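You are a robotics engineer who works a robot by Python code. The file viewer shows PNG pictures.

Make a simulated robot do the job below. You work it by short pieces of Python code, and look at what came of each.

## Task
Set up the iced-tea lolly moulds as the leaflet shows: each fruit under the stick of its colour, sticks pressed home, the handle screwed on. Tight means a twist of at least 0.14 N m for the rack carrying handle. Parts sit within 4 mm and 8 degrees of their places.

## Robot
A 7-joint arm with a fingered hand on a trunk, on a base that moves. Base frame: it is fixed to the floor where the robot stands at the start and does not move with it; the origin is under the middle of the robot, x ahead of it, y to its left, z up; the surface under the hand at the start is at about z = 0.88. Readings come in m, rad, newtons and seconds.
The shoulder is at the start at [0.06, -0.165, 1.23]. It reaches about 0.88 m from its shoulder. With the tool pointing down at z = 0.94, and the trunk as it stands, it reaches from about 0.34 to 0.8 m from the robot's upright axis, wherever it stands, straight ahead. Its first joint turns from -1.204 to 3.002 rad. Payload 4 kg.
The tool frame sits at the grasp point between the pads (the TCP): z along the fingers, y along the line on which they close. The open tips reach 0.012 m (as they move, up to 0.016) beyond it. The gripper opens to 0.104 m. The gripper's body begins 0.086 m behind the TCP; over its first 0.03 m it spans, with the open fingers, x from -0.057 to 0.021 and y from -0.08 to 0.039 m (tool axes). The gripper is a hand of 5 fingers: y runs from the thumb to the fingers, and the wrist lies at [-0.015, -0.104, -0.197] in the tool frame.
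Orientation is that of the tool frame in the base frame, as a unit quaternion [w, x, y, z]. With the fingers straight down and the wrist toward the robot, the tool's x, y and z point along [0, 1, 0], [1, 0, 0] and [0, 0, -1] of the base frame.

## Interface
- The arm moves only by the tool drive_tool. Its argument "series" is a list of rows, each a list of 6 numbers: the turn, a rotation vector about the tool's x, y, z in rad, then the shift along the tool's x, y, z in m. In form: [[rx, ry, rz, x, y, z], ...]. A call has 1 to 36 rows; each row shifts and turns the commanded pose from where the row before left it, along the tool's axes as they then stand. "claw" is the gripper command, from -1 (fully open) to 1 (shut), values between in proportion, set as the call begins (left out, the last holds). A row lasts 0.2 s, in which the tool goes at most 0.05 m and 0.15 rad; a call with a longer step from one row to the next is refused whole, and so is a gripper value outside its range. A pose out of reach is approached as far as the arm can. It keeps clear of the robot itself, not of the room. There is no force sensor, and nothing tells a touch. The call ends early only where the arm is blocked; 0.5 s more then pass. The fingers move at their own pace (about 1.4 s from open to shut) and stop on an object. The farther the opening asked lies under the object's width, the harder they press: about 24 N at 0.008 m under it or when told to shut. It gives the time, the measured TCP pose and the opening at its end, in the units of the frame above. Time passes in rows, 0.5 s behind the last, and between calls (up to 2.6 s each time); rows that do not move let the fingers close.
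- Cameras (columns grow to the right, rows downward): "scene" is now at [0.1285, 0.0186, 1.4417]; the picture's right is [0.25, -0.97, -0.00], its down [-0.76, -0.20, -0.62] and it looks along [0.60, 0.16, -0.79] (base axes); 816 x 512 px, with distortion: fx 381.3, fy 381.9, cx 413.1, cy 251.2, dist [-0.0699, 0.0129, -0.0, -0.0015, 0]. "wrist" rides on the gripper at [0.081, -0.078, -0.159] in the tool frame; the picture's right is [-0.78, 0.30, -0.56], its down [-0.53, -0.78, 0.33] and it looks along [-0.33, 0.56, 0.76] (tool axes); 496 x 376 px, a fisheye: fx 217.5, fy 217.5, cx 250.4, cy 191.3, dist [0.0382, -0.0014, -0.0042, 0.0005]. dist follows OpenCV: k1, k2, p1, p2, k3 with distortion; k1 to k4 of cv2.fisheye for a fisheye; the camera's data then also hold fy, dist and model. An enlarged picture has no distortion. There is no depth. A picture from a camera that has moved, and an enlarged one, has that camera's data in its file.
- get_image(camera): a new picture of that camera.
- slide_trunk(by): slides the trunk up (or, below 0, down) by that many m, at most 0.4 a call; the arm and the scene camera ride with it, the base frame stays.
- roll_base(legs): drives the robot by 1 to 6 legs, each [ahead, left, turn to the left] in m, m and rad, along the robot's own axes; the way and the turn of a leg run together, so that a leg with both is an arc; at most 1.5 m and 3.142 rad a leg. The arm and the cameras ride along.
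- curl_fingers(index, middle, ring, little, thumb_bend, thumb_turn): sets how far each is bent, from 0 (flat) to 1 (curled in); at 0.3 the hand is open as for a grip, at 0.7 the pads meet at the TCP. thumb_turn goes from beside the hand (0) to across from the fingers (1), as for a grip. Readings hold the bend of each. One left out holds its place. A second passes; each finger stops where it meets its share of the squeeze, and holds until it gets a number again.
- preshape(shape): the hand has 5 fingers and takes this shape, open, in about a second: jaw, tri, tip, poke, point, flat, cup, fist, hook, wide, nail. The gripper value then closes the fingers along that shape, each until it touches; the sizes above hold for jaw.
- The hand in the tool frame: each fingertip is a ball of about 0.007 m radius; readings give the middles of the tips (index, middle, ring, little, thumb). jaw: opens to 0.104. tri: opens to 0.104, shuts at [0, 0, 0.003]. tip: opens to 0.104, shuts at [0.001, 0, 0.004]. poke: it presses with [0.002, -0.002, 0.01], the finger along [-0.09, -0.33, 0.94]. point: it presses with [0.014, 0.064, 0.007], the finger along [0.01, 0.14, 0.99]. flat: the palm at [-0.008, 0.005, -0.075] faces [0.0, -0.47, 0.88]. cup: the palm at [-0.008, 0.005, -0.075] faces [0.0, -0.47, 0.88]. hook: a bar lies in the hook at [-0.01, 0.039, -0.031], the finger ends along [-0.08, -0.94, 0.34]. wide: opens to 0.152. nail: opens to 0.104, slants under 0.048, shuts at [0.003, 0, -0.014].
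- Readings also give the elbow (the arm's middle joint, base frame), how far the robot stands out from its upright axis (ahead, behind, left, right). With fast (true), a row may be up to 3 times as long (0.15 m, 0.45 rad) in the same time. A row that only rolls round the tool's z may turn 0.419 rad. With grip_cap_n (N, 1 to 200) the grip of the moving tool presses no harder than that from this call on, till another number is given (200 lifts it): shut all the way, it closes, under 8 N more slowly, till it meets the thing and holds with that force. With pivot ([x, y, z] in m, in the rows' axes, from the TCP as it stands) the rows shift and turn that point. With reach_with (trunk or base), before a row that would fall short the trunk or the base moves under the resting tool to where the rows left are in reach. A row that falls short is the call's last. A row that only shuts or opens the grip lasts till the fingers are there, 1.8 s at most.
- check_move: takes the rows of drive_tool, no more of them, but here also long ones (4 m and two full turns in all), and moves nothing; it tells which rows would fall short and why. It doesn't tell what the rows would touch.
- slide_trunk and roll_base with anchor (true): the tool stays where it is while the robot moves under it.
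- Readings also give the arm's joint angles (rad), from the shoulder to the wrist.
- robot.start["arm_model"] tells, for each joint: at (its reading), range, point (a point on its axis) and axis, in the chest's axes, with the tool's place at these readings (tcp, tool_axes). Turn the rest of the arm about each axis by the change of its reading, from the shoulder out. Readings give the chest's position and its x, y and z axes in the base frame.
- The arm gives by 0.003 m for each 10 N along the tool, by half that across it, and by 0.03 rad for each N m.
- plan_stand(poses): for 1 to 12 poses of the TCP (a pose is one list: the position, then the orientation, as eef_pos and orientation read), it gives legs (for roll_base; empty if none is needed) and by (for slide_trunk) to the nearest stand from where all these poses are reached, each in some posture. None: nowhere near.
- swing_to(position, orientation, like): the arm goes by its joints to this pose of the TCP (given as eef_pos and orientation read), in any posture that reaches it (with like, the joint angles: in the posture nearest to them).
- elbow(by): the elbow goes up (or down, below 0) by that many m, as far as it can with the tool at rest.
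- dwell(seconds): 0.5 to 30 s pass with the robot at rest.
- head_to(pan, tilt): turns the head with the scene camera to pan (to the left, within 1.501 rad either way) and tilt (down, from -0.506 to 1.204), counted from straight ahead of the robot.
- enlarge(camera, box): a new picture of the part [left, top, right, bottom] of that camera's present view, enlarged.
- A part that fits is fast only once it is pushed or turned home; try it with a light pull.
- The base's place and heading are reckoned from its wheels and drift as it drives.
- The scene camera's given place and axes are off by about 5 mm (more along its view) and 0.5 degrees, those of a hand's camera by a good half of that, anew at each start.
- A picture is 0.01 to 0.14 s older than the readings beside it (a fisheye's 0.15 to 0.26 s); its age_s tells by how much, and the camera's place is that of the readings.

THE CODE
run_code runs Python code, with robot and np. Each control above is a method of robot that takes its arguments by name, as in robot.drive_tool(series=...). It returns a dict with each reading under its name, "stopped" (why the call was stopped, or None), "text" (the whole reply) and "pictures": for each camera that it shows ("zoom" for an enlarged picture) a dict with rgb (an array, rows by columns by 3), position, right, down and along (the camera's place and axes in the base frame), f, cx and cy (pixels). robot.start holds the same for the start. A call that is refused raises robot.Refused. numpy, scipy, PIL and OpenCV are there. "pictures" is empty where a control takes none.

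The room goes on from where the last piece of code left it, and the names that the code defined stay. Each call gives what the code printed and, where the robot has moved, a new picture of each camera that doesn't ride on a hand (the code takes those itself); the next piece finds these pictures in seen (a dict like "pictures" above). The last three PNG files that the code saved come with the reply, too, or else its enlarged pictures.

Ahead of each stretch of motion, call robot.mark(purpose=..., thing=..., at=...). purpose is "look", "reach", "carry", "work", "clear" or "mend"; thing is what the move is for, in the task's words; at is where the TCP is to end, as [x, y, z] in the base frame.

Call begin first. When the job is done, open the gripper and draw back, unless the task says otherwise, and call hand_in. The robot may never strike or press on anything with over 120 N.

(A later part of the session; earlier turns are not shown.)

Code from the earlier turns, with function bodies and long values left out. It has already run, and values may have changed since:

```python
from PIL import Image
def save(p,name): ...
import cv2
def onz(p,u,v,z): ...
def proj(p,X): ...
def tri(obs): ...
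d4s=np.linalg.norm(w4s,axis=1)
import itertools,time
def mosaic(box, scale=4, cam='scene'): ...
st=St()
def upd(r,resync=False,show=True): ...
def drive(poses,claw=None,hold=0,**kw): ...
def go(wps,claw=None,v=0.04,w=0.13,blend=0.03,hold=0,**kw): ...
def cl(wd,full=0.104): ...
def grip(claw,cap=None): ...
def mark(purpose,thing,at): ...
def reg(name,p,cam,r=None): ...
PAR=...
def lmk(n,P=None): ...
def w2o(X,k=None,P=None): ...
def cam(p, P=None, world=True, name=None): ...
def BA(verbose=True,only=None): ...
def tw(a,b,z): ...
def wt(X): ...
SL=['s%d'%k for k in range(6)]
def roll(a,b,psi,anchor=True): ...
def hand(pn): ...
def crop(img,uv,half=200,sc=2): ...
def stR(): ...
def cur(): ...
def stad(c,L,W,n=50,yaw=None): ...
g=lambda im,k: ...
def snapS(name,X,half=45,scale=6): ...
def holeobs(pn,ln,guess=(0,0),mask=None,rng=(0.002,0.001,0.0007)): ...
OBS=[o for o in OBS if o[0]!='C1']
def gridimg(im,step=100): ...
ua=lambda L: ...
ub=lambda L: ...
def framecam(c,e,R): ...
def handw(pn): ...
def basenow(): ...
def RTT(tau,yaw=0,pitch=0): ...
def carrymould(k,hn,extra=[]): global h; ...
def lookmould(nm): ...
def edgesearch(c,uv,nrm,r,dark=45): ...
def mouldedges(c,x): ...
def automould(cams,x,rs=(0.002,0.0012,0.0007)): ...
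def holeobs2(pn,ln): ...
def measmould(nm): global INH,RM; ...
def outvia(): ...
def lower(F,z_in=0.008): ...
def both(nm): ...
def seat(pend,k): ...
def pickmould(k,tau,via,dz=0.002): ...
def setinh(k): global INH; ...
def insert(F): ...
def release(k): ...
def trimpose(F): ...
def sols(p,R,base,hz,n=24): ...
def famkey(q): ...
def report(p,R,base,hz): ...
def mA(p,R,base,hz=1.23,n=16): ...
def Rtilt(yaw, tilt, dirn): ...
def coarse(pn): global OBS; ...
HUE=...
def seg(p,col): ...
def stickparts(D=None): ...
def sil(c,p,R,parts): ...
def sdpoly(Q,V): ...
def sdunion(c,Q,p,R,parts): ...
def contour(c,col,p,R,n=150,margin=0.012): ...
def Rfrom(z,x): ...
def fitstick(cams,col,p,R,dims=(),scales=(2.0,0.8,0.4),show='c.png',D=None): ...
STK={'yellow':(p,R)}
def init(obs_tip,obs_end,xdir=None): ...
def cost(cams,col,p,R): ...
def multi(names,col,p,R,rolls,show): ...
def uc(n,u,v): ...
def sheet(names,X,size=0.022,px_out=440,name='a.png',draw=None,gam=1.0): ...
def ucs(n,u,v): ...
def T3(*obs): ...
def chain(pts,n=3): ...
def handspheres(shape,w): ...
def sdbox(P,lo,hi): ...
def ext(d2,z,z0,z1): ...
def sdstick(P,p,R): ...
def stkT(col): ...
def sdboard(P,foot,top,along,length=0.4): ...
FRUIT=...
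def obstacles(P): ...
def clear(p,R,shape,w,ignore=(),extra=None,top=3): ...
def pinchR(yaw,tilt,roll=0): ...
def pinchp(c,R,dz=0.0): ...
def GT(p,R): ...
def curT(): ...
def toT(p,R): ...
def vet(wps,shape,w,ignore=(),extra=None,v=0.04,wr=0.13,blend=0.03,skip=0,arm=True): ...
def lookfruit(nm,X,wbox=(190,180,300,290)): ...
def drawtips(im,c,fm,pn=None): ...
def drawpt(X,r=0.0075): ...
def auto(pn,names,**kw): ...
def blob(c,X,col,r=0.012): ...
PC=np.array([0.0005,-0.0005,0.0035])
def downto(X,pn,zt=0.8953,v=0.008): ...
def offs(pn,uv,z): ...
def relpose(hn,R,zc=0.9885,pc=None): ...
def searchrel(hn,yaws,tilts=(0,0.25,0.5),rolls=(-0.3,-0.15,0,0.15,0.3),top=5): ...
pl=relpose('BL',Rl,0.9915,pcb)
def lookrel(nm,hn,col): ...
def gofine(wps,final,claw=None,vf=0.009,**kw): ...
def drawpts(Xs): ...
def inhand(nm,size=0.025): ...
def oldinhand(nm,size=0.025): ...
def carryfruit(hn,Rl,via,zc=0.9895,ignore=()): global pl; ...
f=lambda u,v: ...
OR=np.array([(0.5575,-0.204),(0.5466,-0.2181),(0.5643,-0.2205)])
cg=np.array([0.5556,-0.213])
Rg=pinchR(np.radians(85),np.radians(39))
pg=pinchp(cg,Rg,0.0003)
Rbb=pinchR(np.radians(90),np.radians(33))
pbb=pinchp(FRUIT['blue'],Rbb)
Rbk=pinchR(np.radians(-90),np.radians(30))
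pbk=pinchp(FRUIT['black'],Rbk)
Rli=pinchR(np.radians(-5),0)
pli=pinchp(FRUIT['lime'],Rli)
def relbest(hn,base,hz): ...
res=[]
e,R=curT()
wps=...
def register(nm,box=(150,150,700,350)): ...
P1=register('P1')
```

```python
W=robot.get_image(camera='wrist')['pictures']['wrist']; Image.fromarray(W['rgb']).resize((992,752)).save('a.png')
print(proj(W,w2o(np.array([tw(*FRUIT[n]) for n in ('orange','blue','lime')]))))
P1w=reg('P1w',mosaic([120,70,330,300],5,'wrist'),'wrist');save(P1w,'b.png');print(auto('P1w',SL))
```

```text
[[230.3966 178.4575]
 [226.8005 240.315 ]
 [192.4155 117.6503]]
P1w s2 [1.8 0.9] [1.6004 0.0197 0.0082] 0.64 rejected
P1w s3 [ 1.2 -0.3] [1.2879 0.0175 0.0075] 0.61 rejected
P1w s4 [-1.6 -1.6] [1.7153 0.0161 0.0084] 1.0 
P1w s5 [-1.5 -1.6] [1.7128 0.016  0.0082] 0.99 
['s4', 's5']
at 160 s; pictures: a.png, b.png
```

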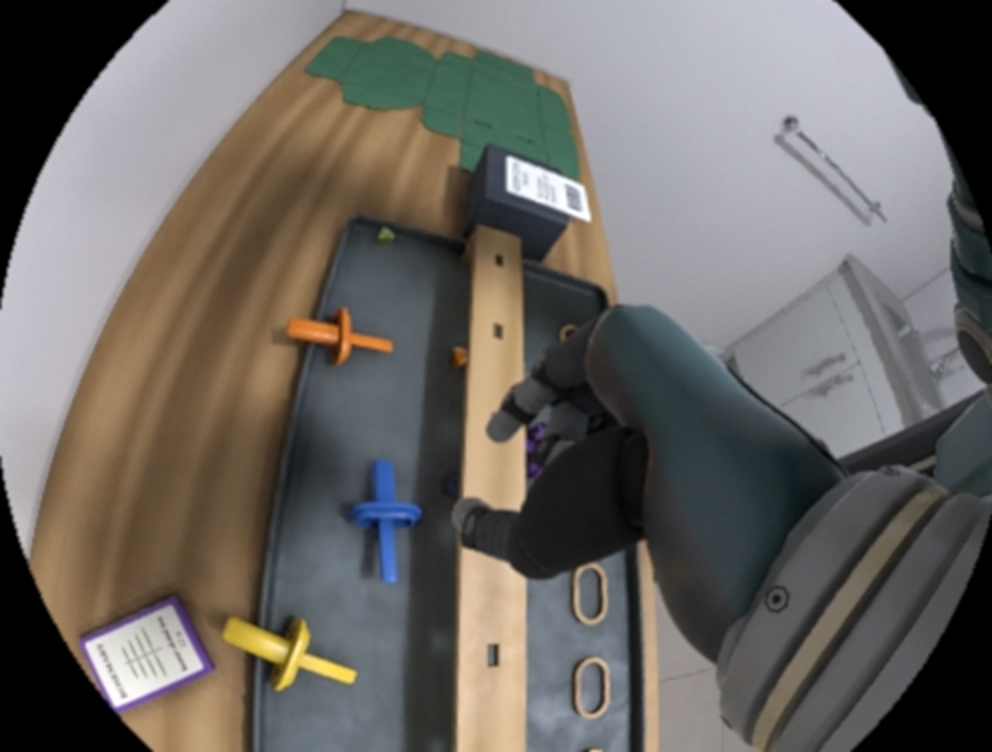

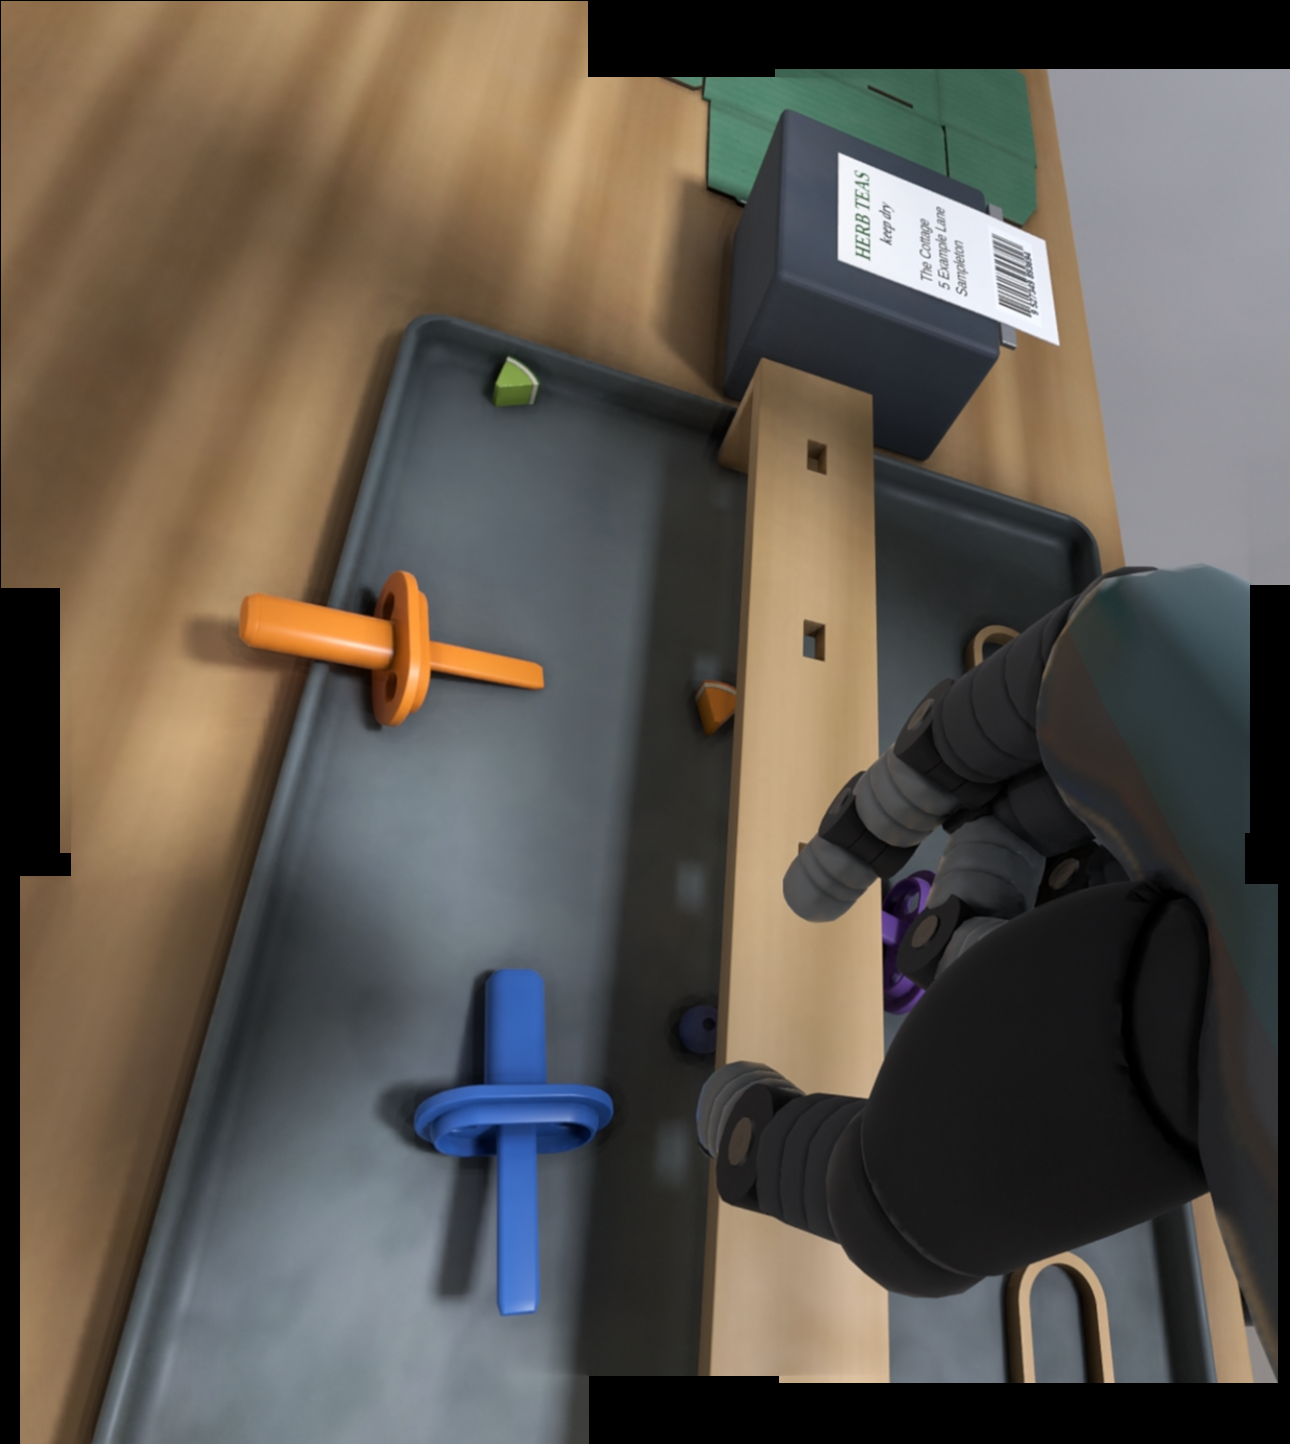

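```python
t=time.time();BA();print(time.time()-t,PAR['n_P1w']*1000)
def dorange(im,c,fm):
    for z in (0.887,0.899):
        for q in fm(proj(c,np.array([tw(*x,z) for x in OR]))): cv2.circle(im,(int(q[0]),int(q[1])),2,(0,255,0),-1)
r1=sheet(('P1w','I0w'),tw(0.556,-0.214,0.893),0.018,440,gam=0.6,draw=dorange)
def dblue(im,c,fm):
    X=tw(*FRUIT['blue']);q=fm(proj(c,X)[0]);r_=np.linalg.norm(fm(proj(c,X+c['right']*0.0075)[0])-q);cv2.circle(im,(int(q[0]),int(q[1])),int(r_),(0,255,0),1)
r2=sheet(('P1w','I0w'),tw(*FRUIT['blue']),0.018,440,gam=0.5,draw=dblue)
Image.fromarray(gridimg(np.hstack([r1,r2]))).save('a.png')
multi(('P1','K0w','P1w','I0w'),'orange',*STK['orange'],(0,),'b.png')
multi(('P1','J1w','P1w'),'blue',*STK['blue'],(0,),None)
```

```text
ms [ 0.0003  0.0045  0.0059  0.0003  0.0013 -0.0022] +- [0.7 1.1 0.8 1.5 0.9 0.8]
mw [ 0.0021 -0.002   0.0044 -0.0005 -0.0008 -0.0004] +- [0.5 0.4 0.7 1.2 1.4 0.9]
rack [0.6124 0.5015 0.9424 0.1411 0.085  0.084 ] +- [0.7 0.6 0.7 1.5 0.1 0.2]
slots [0.5124 0.2082 0.9443 0.1429 0.0881] +- [0.6 0.5 0.7 1.2 0.1]
moulds [0.3922 0.2354 0.9763] +- [0.6 0.5 0.8]
st1 [ 0.0012 -0.0097 -0.0101] +- [0.4 0.4 1.1]
st2 [ 0.0026 -0.0098 -0.0159] +- [0.5 0.5 1.1]
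st3 [ 0.0037 -0.0123 -0.0213] +- [1.1 0.9 1.9]
{'A1': 0.2, 'A1w': 0.3, 'B1': 0.2, 'B1w': 0.3, 'B3': 0.2, 'B3w': 0.0, 'C2': 0.1, 'C2b': 0.2, 'C2w': 0.1, 'C3w': 0.2, 'C4': 0.2, 'C4w': 0.1, 'D1': 0.1, 'E1': 0.2, 'E1w': 0.5, 'F1': 0.0, 'F1w': 0.4, 'G1b': 0.0, 'G1c': 0.3, 'H0w': 0.3, 'H1': 0.0, 'H1w': 0.4, 'I0w': 0.2, 'I1w': 0.4, 'J1': 0.1, 'J1w': 0.2, 'K0w': 0.2, 'K1w': 0.3, 'L1': 0.0, 'L2w': 0.4, 'MS0': 0.2, 'MS1': 0.1, 'MS3': 0.2, 'MW0': 0.6, 'MW1': 0.1, 'P1': 0.2, 'P1w': 0.3, 'tips': 5.3} cost 21.4
25.71347951889038 [-0.3127  0.1935 -0.0027 -0.2645 -0.4388  0.0152]
orange median res mm 0.59 {}
orange median res mm 0.57 {}
orange 0.74 origin [ 0.6718 -0.2027  0.9025] axis [-0.914  -0.2307 -0.3337] long [-0.2813  0.9531  0.1116]
blue median res mm 0.35 {}
blue median res mm 0.35 {}
blue 0.43 origin [ 0.6113 -0.0527  0.9036] axis [-0.1091  0.9606  0.2557] long [0.9937 0.1118 0.0038]
at 160 s; pictures: a.png, b.png
```

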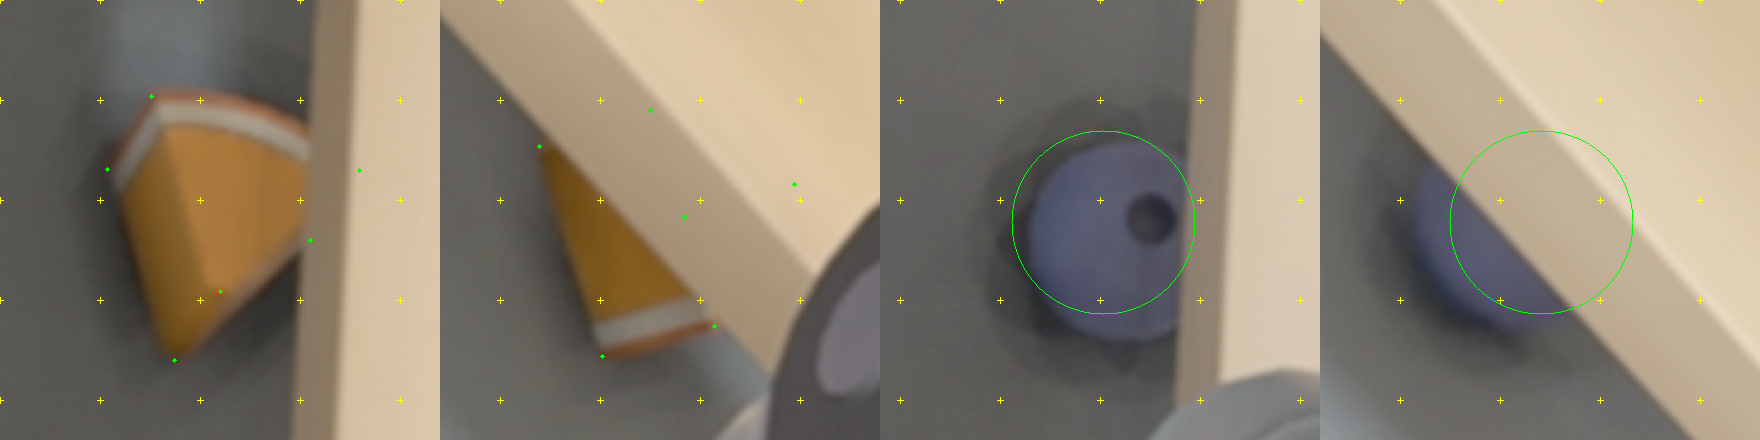

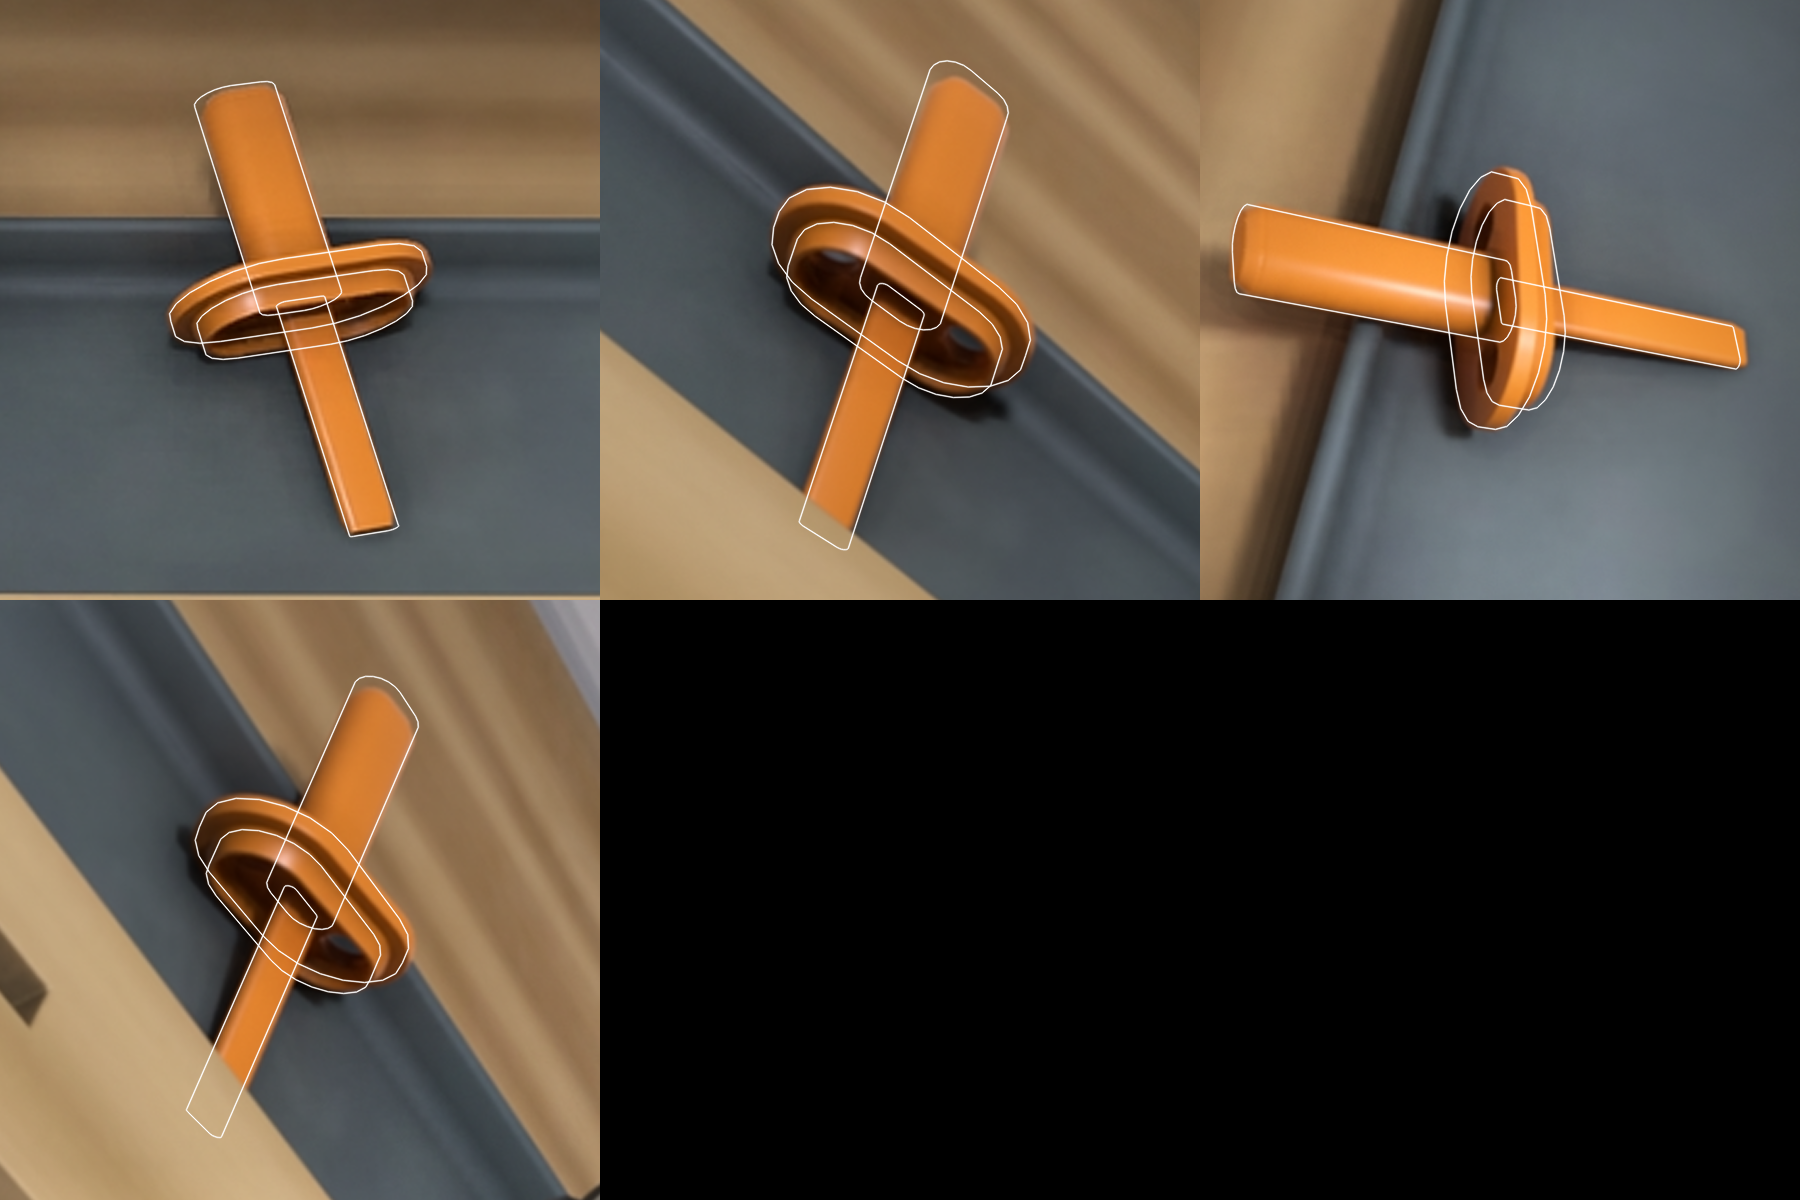

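```python
X,e_=tri([ucs('P1w',1128-880,240),ucs('I0w',1514-1320,228)]);print(wt(X),e_)
FRUIT['blue']=np.r_[wt(X)[:2],0.8945]
Rg=pinchR(np.radians(85),np.radians(38));pg=pinchp(cg,Rg,0.0003)
wps=[GT((0.565,-0.13,1.03),pinchR(np.radians(-190),0.3)),GT(pg-0.085*Rg[:,2]+[-0.015,0,0.0],pinchR(np.radians(-265),0.6)),GT(pg-0.04*Rg[:,2]+[0.004,0,0],Rg)]
fin=[GT(pg-0.018*Rg[:,2]+[0.002,0,0],Rg)]
assert vet(wps+[GT(pg,Rg)],'tip',0.03,ignore=('tipfloor',),wr=0.14,blend=0.02)
gofine(wps,fin,w=0.14,blend=0.02,claw=cl(0.031))
Q1w=reg('Q1w',mosaic([130,120,310,300],4,'wrist'),'wrist');save(Q1w,'b.png');print(auto('Q1w',SL))
```

```text
[ 0.5537 -0.0888  0.8936] [0.000124764928483662, 0.00012476492848364766]
24 rows; least clearances [((4.2, 'orange fruit', 'thumb'), 23), ((9.0, 'stand', 'thumb'), 22), ((15.6, 'stand', 'thumb'), 21)]
every row is in reach

t 166.0 pos [ 0.5889 -0.1472  0.9117] err mm [-1.2 -1.6 -0.2] rot [ 0.001  0.001 -0.005] w 0.03 q [1.382, 1.388, -2.084, 1.11, -0.424, 1.419, 1.78]  
Q1w s3 [-1.   1.3] [1.7172 0.0162 0.0084] 1.0 
Q1w s4 [-0.9  1.2] [1.713  0.0164 0.0085] 1.0 
['s3', 's4']
at 166 s; pictures: scene, b.png
```

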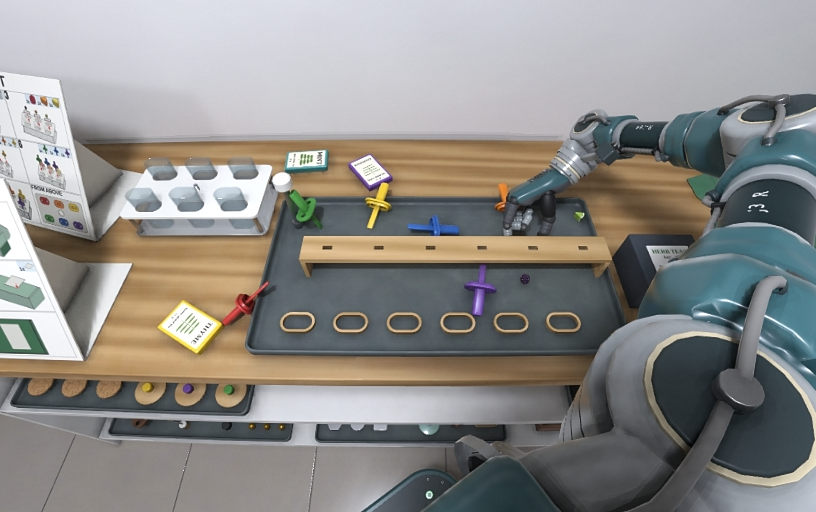

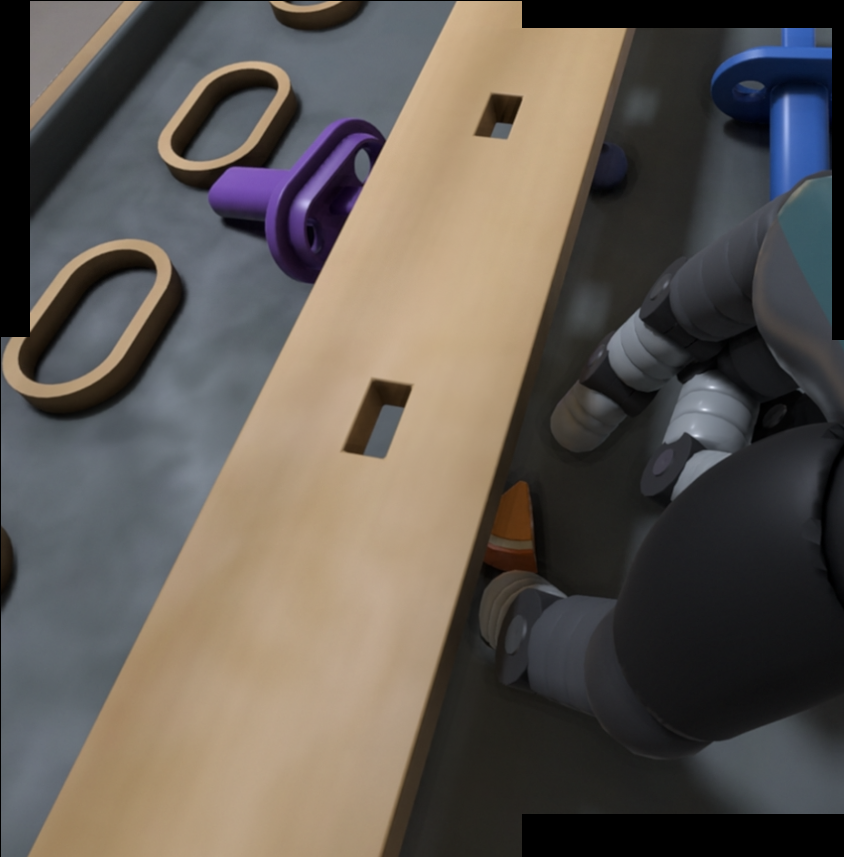

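```python
def visoff(pn,names=SL):
    c=cam(pn,dict(PAR,**{'n_'+pn:np.zeros(6)}));ds=[]
    for o in OBS:
        if o[0]==pn: X=lmk(o[1]);ds.append(X-onz(c,o[2],o[3],X[2]))
    return np.mean(ds,0)
def truehand(pn):
    PAR.pop('n_'+pn,None);e,R=handw(pn);return e+visoff(pn),R
e,R=truehand('Q1w');rd=hand('Q1w')[0];print('true minus reading',wt(e-rd)*1000,'true minus cmd',wt(e-cur()[0])*1000)
off=wt(e-rd)*[1,1,0]
go([GT(pg-off-0.006*Rg[:,2],Rg),GT(pg-off,Rg)],v=0.006,blend=0.001)
Q2w=reg('Q2w',mosaic([150,130,300,290],4,'wrist'),'wrist');save(Q2w,'b.png');print(auto('Q2w',['s3','s4']))
e,R=truehand('Q2w');print('pinch centre',wt(e+R@PC),'wanted',pg+Rg@PC,[wt(e+R@np.array(st.r['fingertips'][i])) for i in (0,4)])
Q2=snapS('Q2',tw(0.56,-0.215,0.93),half=42);save(Q2,'a.png')
```

```text
true minus reading [0.7785 0.2586 1.1382] true minus cmd [-0.6058 -1.2045  0.9038]
t 167.3 pos [ 0.5754 -0.1453  0.8986] err mm [-0.9  1.2  0.8] rot [ 0.002  0.001 -0.003] w 0.03 q [1.353, 1.398, -2.089, 1.152, -0.415, 1.372, 1.763]  
Q2w s3 [-0.3 -0.2] [1.7108 0.0155 0.0083] 0.88 rejected
Q2w s4 [-0.3  0.6] [1.7165 0.0163 0.0084] 1.0 
['s4']
pinch centre [ 0.5547 -0.2124  0.8963] wanted [ 0.5556 -0.213   0.8953] [array([ 0.5567, -0.1899,  0.8959]), array([ 0.5534, -0.2347,  0.8958])]
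at 167 s; pictures: scene, b.png, a.png
```

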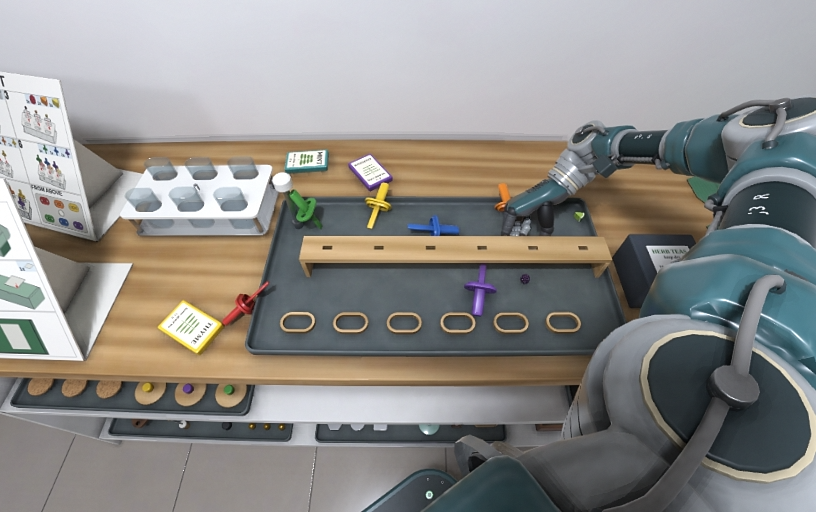

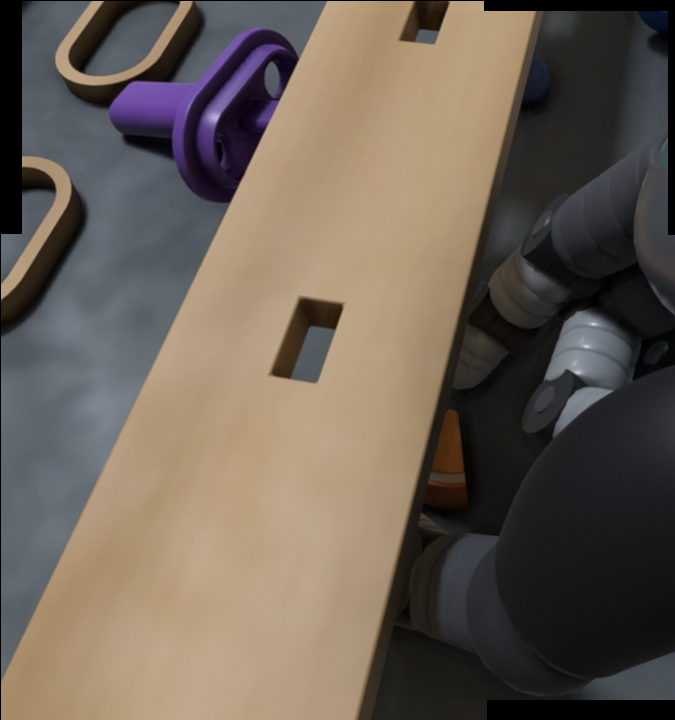

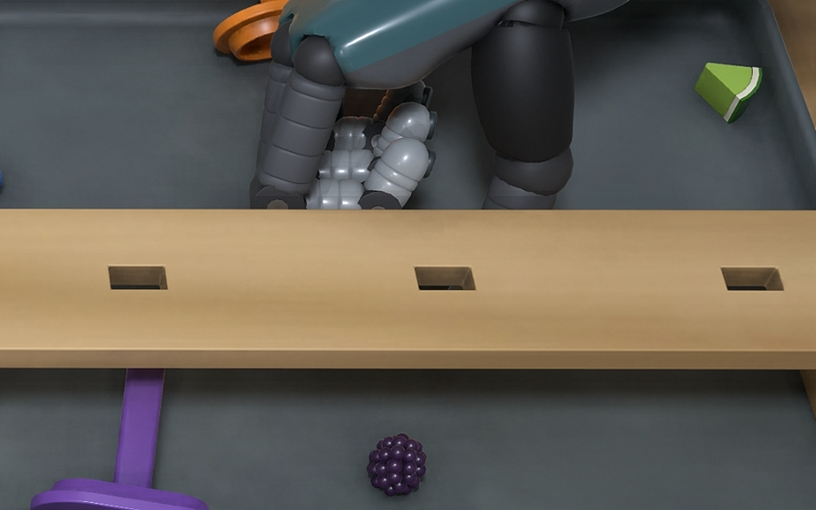

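```python
c=cam('Q2w');e0,R0=handw('Q2w');ap=onz(c,452,414,0.8987);print('apex top',wt(ap+visoff('Q2w')),'in tool at tip height',R0.T@(np.r_[ap[:2],0.8955]-e0)*1000)
e,R=curT();drive([GT(e+[0.0007,0,-0.001],R)])
grip(cl(0.0125),cap=2)
i0=inhand('Q3w');Image.fromarray(gridimg((255*(i0/255.)**0.6).astype('uint8'))).save('a.png')
```

```text
apex top [ 0.5576 -0.2054  0.8987] in tool at tip height [-1.8101  6.7737  2.7669]
t 167.9 pos [ 0.5753 -0.1463  0.8981] err mm [-1.7  0.1  1.3] rot [ 0.003  0.001 -0.006] w 0.0304 q [1.347, 1.391, -2.089, 1.141, -0.41, 1.375, 1.759]  
t 168.6 pos [ 0.5758 -0.1463  0.898 ] err mm [-1.2  0.1  1.2] rot [ 0.003  0.001 -0.006] w 0.0171 q [1.347, 1.391, -2.089, 1.14, -0.41, 1.375, 1.758]  
bend [0.63, 0.93, 0.95, 0.96, 0.62, 1.0] tips [[0.001, 0.0151, 0.0036], [-0.008, -0.0039, -0.0471], [-0.0246, -0.0076, -0.0547], [-0.0357, -0.0078, -0.063], [0.001, -0.0181, 0.0029]]
at 169 s; pictures: scene, a.png
```

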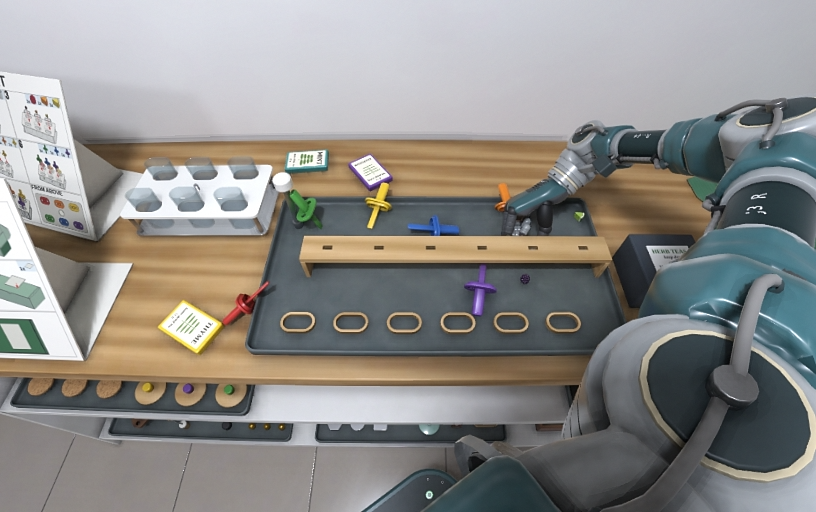

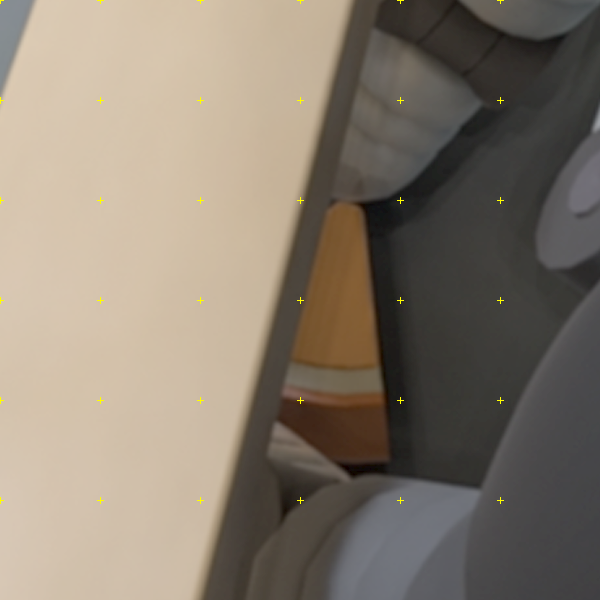

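```python
mark('carry','orange piece',w2o(np.r_[lmk('BM')[:2],0.99]))
e,R=curT();wps=[GT(e+[0.008,0,0.004],R),GT(e+[0.018,0,0.012],R)]
vet(wps,'tip',0.017,ignore=('tipfloor','orange fruit'),v=0.005,blend=0.002)
go(wps,v=0.005,blend=0.002);print(st.r['fingertips'])
i1=inhand('Q4w');Image.fromarray(gridimg((255*(np.hstack([i0,i1])/255.)**0.6).astype('uint8'))).save('a.png')
```

```text
6 rows; least clearances [((8.7, 'stand', 'thumb'), 0), ((9.5, 'orange stick', 'little'), 1), ((10.4, 'orange stick', 'little'), 2)]
every row is in reach

t 170.3 pos [ 0.5941 -0.1458  0.908 ] err mm [-0.8 -1.5 -0.8] rot [ 0.001 -0.001 -0.005] w 0.0145 q [1.361, 1.365, -2.073, 1.072, -0.412, 1.431, 1.768]  
[[0.0004, 0.0127, 0.0038], [-0.0083, -0.0042, -0.0497], [-0.025, -0.0072, -0.0575], [-0.0364, -0.0081, -0.0634], [-0.0002, -0.0163, 0.0028]]
at 170 s; pictures: scene, a.png
```

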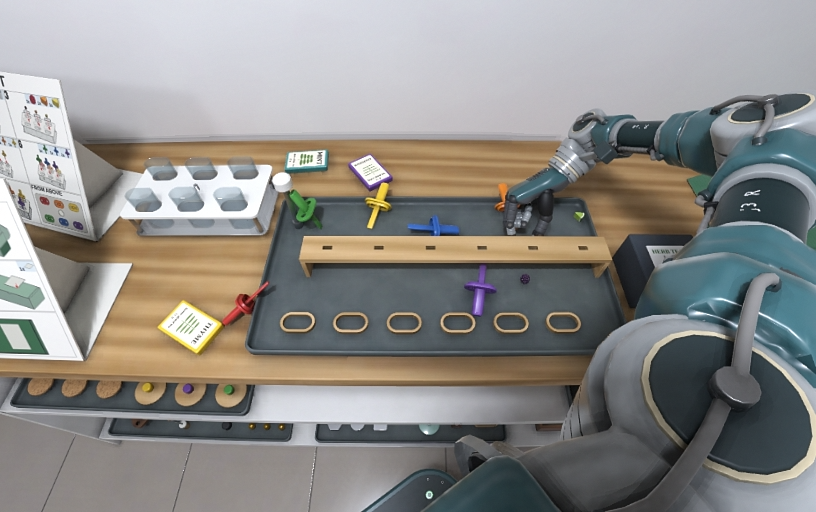

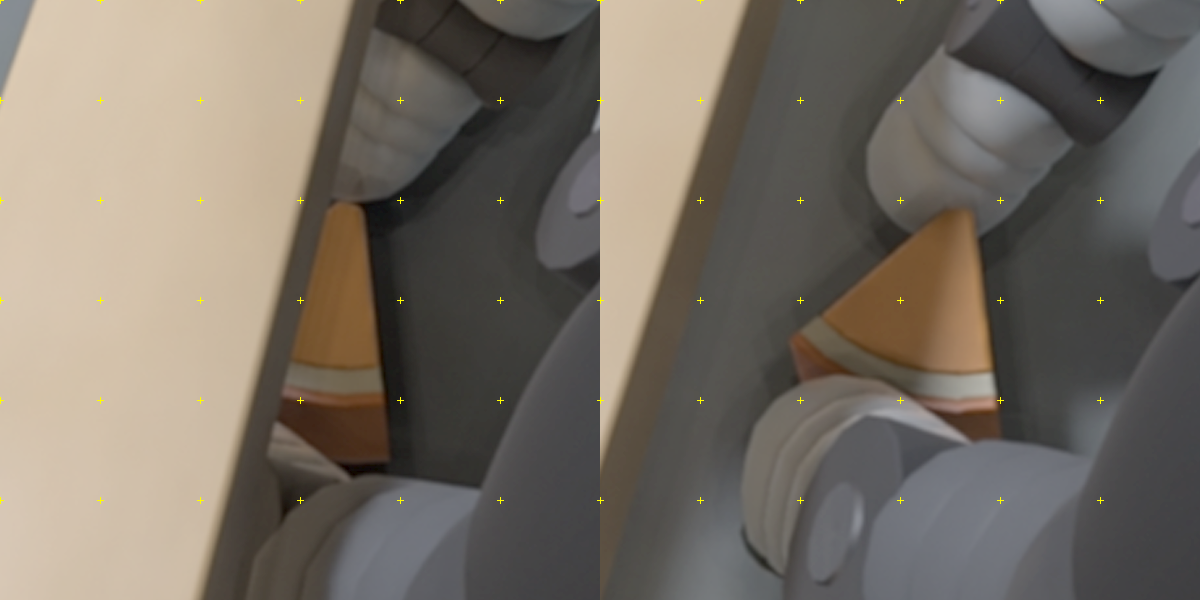

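```python
upd(robot.dwell(seconds=1.5));print(st.r['fingertips'],st.r['width'])
i2=inhand('Q5w');Image.fromarray(gridimg((255*(np.hstack([i1,i2])/255.)**0.6).astype('uint8'))).save('a.png')
```

```text
t 171.8 pos [ 0.5939 -0.1457  0.9078] err mm [-1.  -1.4 -1. ] rot [ 0.003  0.001 -0.006] w 0.0153 q [1.361, 1.365, -2.073, 1.072, -0.412, 1.431, 1.768]  
[[0.0004, 0.0127, 0.0038], [-0.0082, -0.0027, -0.051], [-0.024, -0.0055, -0.0592], [-0.0369, -0.008, -0.0641], [0.0017, -0.0161, 0.0032]] 0.0153
at 172 s; pictures: scene, a.png
```

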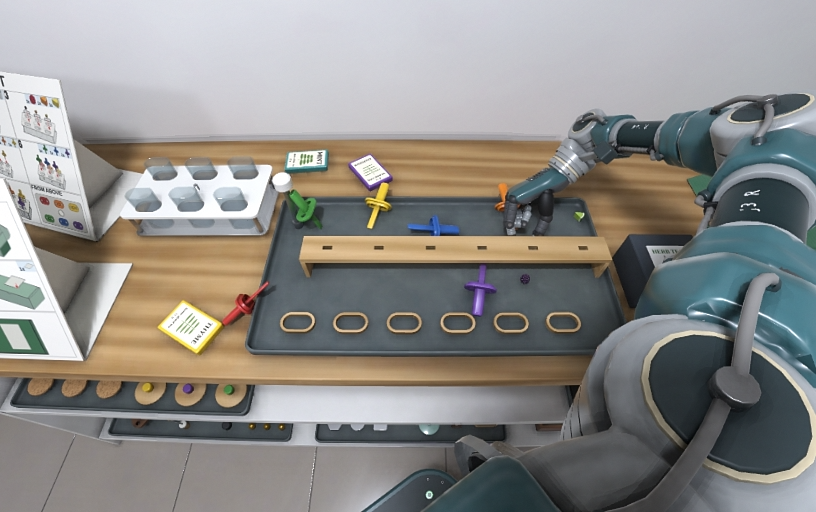

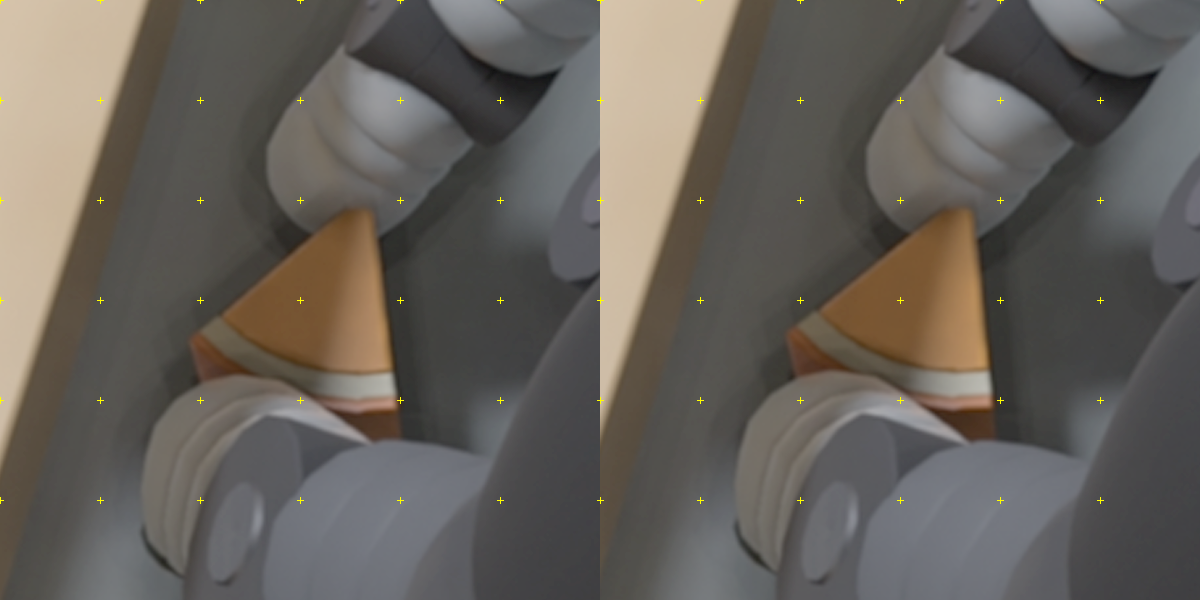

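```python
for r_ in searchrel('BM',(-60,-30,-10,10,25),tilts=(0.3,0.5,0.65),rolls=(-0.25,0,0.2),top=12): print(r_)
for r_ in searchrel('FM',(-90,-60,-30,-10,10),tilts=(0.3,0.5,0.65),rolls=(-0.25,0,0.2),top=8): print('FM',r_)
```

```text
Traceback (most recent call last):
  File "code75", line 7, in searchrel
    R=pinchR(np.radians(y),t,ro);p=relpose(hn,R);m,q=mA(p,R,basenow(),st.r['chest position'][2])
                                                     ~~^^^^^^^^^^^^^^^^^^^^^^^^^^^^^^^^^^^^^^^^^
  File "code56", line 7, in mA
    o=[x for x in sols(p,R,base,hz,n) if x[0][5]>0.15 and x[0][4]<0.3]
                  ~~~~^^^^^^^^^^^^^^^
  File "code55", line 5, in sols
    return [x for x in ikall(T,n) if x[0][2]<0.3 and x[0][0]>0.1]
                       ~~~~~^^^^^
  File "code9", line 29, in ikall
    t4=np.interp(-d,-d4s[i0:],q4s[i0:]); R4=rv(AX[3],t4-q0[3])
                     ~~~^^^^^
TypeError: only integer scalar arrays can be converted to a scalar index
at 172 s; pictures: none, as the robot has not moved
```

```python
i0=int(np.argmax(d4s))
for r_ in searchrel('BM',(-60,-30,-10,10,25),tilts=(0.3,0.5,0.65),rolls=(-0.25,0,0.2),top=12): print(r_)
for r_ in searchrel('FM',(-90,-60,-30,-10,10),tilts=(0.3,0.5,0.65),rolls=(-0.25,0,0.2),top=8): print('FM',r_)
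```

```text
(0.66, 10, 0.65, 0, [1.4, 0.26, -1.69, 0.75, -1.98, 0.51, -1.71], [(4.2, 'mould BM', 'thumb'), (15.6, 'mould BR', 'little')])
(0.61, -10, 0.65, 0.2, [1.42, 0.21, -1.68, 0.7, -1.99, 0.68, -1.47], [(2.4, 'mould BM', 'index'), (11.1, 'mould BR', 'little')])
(0.58, 10, 0.5, 0, [1.42, 0.18, -1.67, 0.66, -1.97, 0.65, -1.82], [(4.3, 'mould BM', 'thumb'), (24.9, 'mould BR', 'little')])
(0.55, 25, 0.3, -0.25, [1.42, 0.21, -1.71, 0.79, -2.31, 0.63, -1.78], [(-0.8, 'mould BM', 'thumb'), (26.9, 'rack', 'thumb')])
(0.55, 25, 0.5, -0.25, [1.39, 0.28, -1.71, 0.84, -2.31, 0.47, -1.64], [(-0.3, 'mould BM', 'thumb'), (26.8, 'rack', 'thumb')])
(0.53, -30, 0.65, 0.2, [1.42, 0.13, -1.71, 0.72, -2.25, 0.91, -0.95], [(1.5, 'mould BM', 'index'), (11.3, 'mould BR', 'little')])
(0.53, 25, 0.65, -0.25, [1.37, 0.32, -1.71, 0.85, -2.33, 0.34, -1.51], [(0.1, 'mould BM', 'thumb'), (17.7, 'mould BR', 'little')])
(0.51, -10, 0.5, 0, [1.43, 0.11, -1.7, 0.67, -2.26, 0.89, -1.29], [(4.4, 'mould BM', 'thumb'), (23.2, 'mould BR', 'little')])
(0.48, -10, 0.65, 0, [1.41, 0.2, -1.72, 0.83, -2.38, 0.79, -1.06], [(4.3, 'mould BM', 'thumb'), (13.6, 'mould BR', 'little')])
(0.47, 10, 0.3, -0.25, [1.55, 0.08, -2.1, 0.75, -2.2, 0.75, -1.34], [(0.2, 'mould BM', 'thumb'), (25.4, 'rack', 'thumb')])
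(0.44, 10, 0.5, -0.25, [1.56, 0.17, -2.13, 0.88, -2.36, 0.63, -1.02], [(0.5, 'mould BM', 'thumb'), (24.2, 'mould BR', 'little')])
(0.42, -10, 0.65, -0.25, [1.52, 0.07, -2.13, 0.84, -2.44, 0.91, -0.62], [(0.2, 'mould BM', 'thumb'), (14.5, 'mould BR', 'little')])
FM (0.75, 10, 0.65, 0.2, [1.45, 0.35, -1.74, 1.03, -1.83, 0.59, -1.7], [(1.7, 'mould FM', 'index'), (18.9, 'mould FR', 'little')])
FM (0.67, 10, 0.5, 0.2, [1.47, 0.27, -1.73, 0.95, -1.83, 0.76, -1.77], [(1.4, 'mould FM', 'index'), (26.7, 'mould FR', 'little')])
FM (0.64, -10, 0.5, 0.2, [1.49, 0.24, -1.75, 1.03, -2.1, 0.94, -1.2], [(2.0, 'mould FM', 'index'), (20.6, 'mould FR', 'little')])
FM (0.62, -10, 0.65, 0.2, [1.47, 0.31, -1.79, 1.15, -2.24, 0.81, -1.01], [(2.4, 'mould FM', 'index'), (11.1, 'mould FR', 'little')])
FM (0.61, 10, 0.5, 0, [1.48, 0.3, -1.78, 1.12, -2.25, 0.79, -1.34], [(4.3, 'mould FM', 'thumb'), (24.9, 'mould FR', 'little')])
FM (0.59, 10, 0.3, 0, [1.49, 0.19, -1.75, 1.0, -2.17, 0.97, -1.54], [(4.4, 'mould FM', 'thumb'), (29.9, 'rack', 'index')])
FM (0.54, 10, 0.3, 0.2, [1.49, 0.14, -1.7, 0.78, -1.84, 0.96, -1.88], [(1.1, 'mould FM', 'index'), (27.0, 'rack', 'index')])
FM (0.53, -30, 0.5, 0.2, [1.49, 0.13, -1.76, 0.98, -2.19, 1.17, -0.84], [(1.0, 'mould FM', 'index'), (20.7, 'mould FR', 'little')])
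at 172 s; pictures: none, as the robot has not moved
```

```python
pcb=np.array([-0.003,-0.002,0.005]);Rl=pinchR(np.radians(-10),0.5)
e,R=curT()
def carryfruit(hn,Rl,via,zc=0.9885,ignore=()):
    global pl
    pl=relpose(hn,Rl,zc,pcb)
    wps=via+[GT(pl+[0,0,0.035],Rl),GT(pl+[0,0,0.014],Rl)]
    assert vet(wps+[GT(pl,Rl)],'tip',0.015,ignore=ignore+('tipfloor',),blend=0.02,wr=0.14)
    gofine(wps,[GT(pl,Rl)],blend=0.02,vf=0.007,w=0.14)
via=[GT(e+[0.015,0,0.06],R),GT((0.575,-0.14,1.02),pinchR(np.radians(-200),0.3)),GT((0.59,-0.02,1.05),pinchR(np.radians(-120),0.25)),GT((0.65,0.2,1.07),pinchR(np.radians(-45),0.4))]
carryfruit('BM',Rl,via,ignore=('orange fruit',))
HUE['orangef']=(28,10,0.5);print(st.r['fingertips']);lookrel('R1','BM','orangef')
```

```text
39 rows; least clearances [((5.7, 'mould BM', 'thumb'), 38), ((9.5, 'stand', 'thumb'), 0), ((21.2, 'stand', 'thumb'), 1)]
every row is in reach

t 179.5 pos [0.6572 0.4589 1.0393] err mm [0.2 2.2 3.4] rot [-0.002  0.008  0.001] w 0.0152 q [1.684, 0.194, -2.044, 0.986, -2.028, 0.979, -1.014]  
t 181.7 pos [0.664  0.4916 0.9947] err mm [-0.4 -0.3  0.4] rot [ 0.005  0.002 -0.004] w 0.0159 q [1.559, 0.098, -2.033, 0.749, -2.025, 0.812, -1.152]  
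[[0.0008, 0.0126, 0.0033], [-0.0084, -0.0048, -0.0464], [-0.0254, -0.007, -0.055], [-0.0373, -0.0076, -0.0614], [0.0002, -0.0142, 0.0035]]
R1 fruit not seen
R1w fruit not seen
by the hand [ 0.3 -1.8 10.5]
at 182 s; pictures: scene, a.png
```

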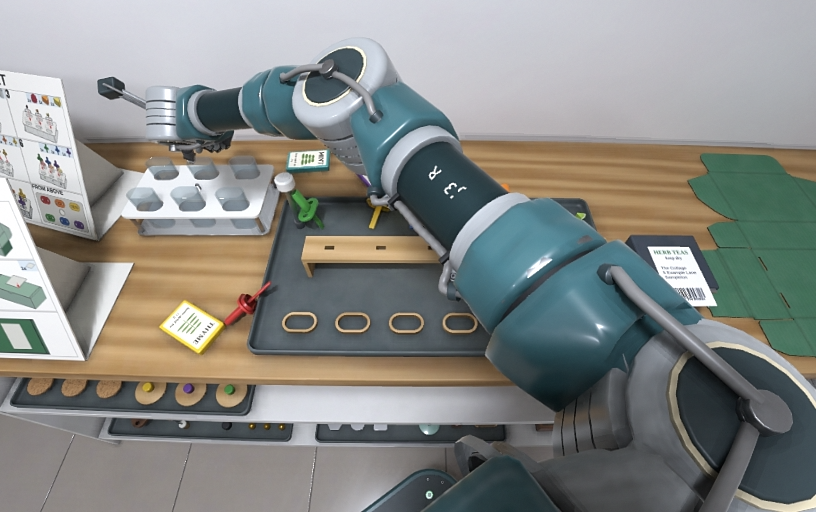

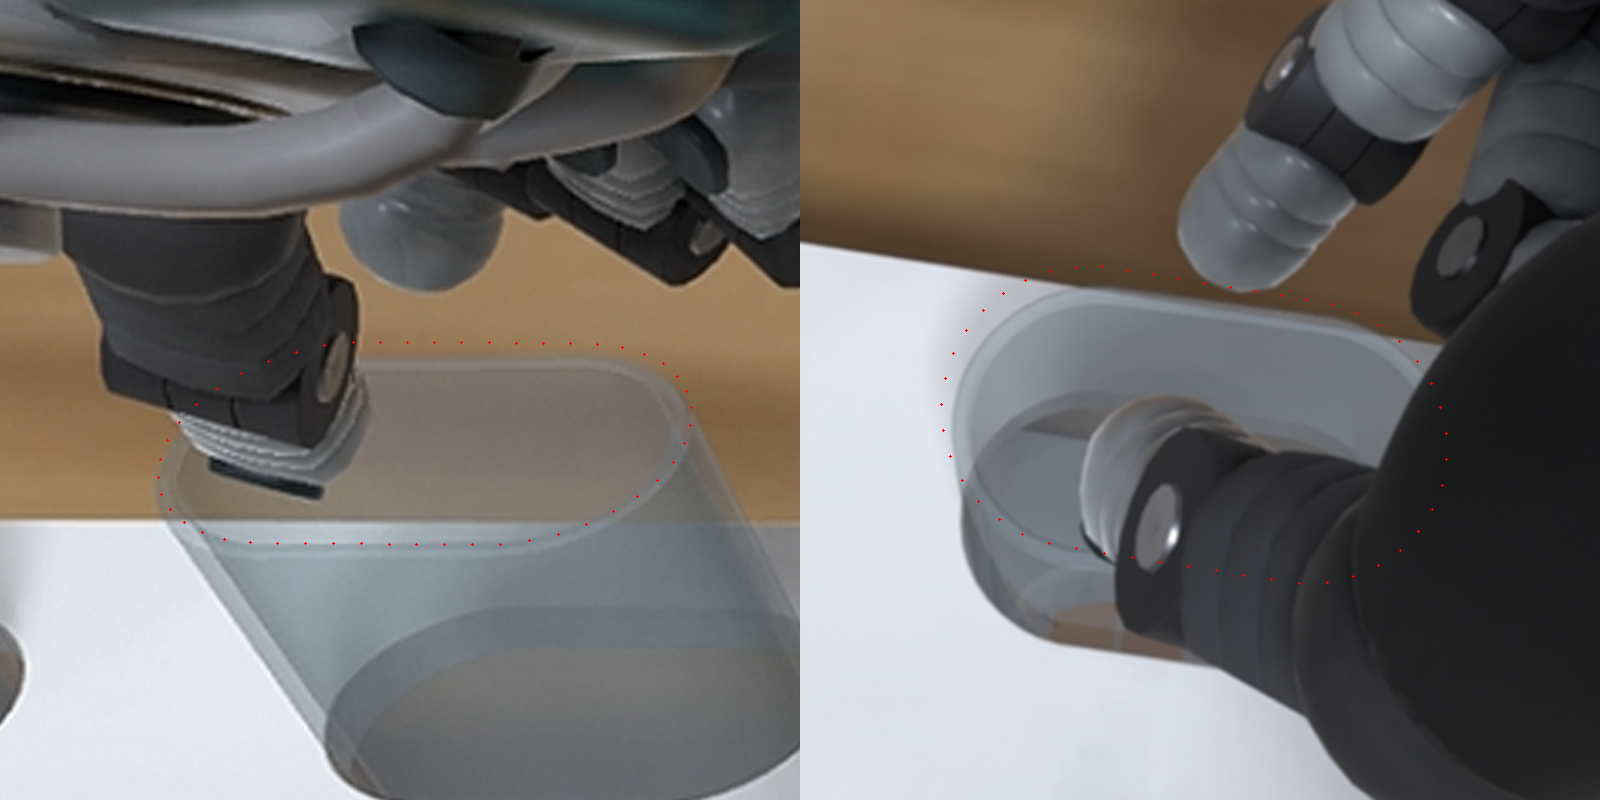

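```python
c=cam('R1w');im,f=crop(c['rgb'],proj(c,np.r_[lmk('BM')[:2],0.9])[0],60,7);Image.fromarray(g(im,1.8)).save('a.png')
print(f(proj(c,stad(np.r_[lmk('BM')[:2],0.9],0.044,0.022,12))))
W=robot.get_image(camera='wrist')['pictures']['wrist']; Image.fromarray(W['rgb']).resize((992,752)).save('b.png')
R2s=reg('R2s',mosaic([110,140,470,350],4),'scene');save(R2s,'c.png')
```

```text
[[-78.0273 340.6498]
 [-29.9042 550.9034]
 [162.361  648.372 ]
 [382.2382 683.2339]
 [601.7551 718.0386]
 [813.6494 684.8606]
 [923.508  500.4508]
 [860.2541 295.3768]
 [672.7298 203.7108]
 [463.2337 170.0835]
 [253.4094 136.4034]
 [ 45.9921 164.8627]]
at 182 s; pictures: a.png, b.png, c.png
```

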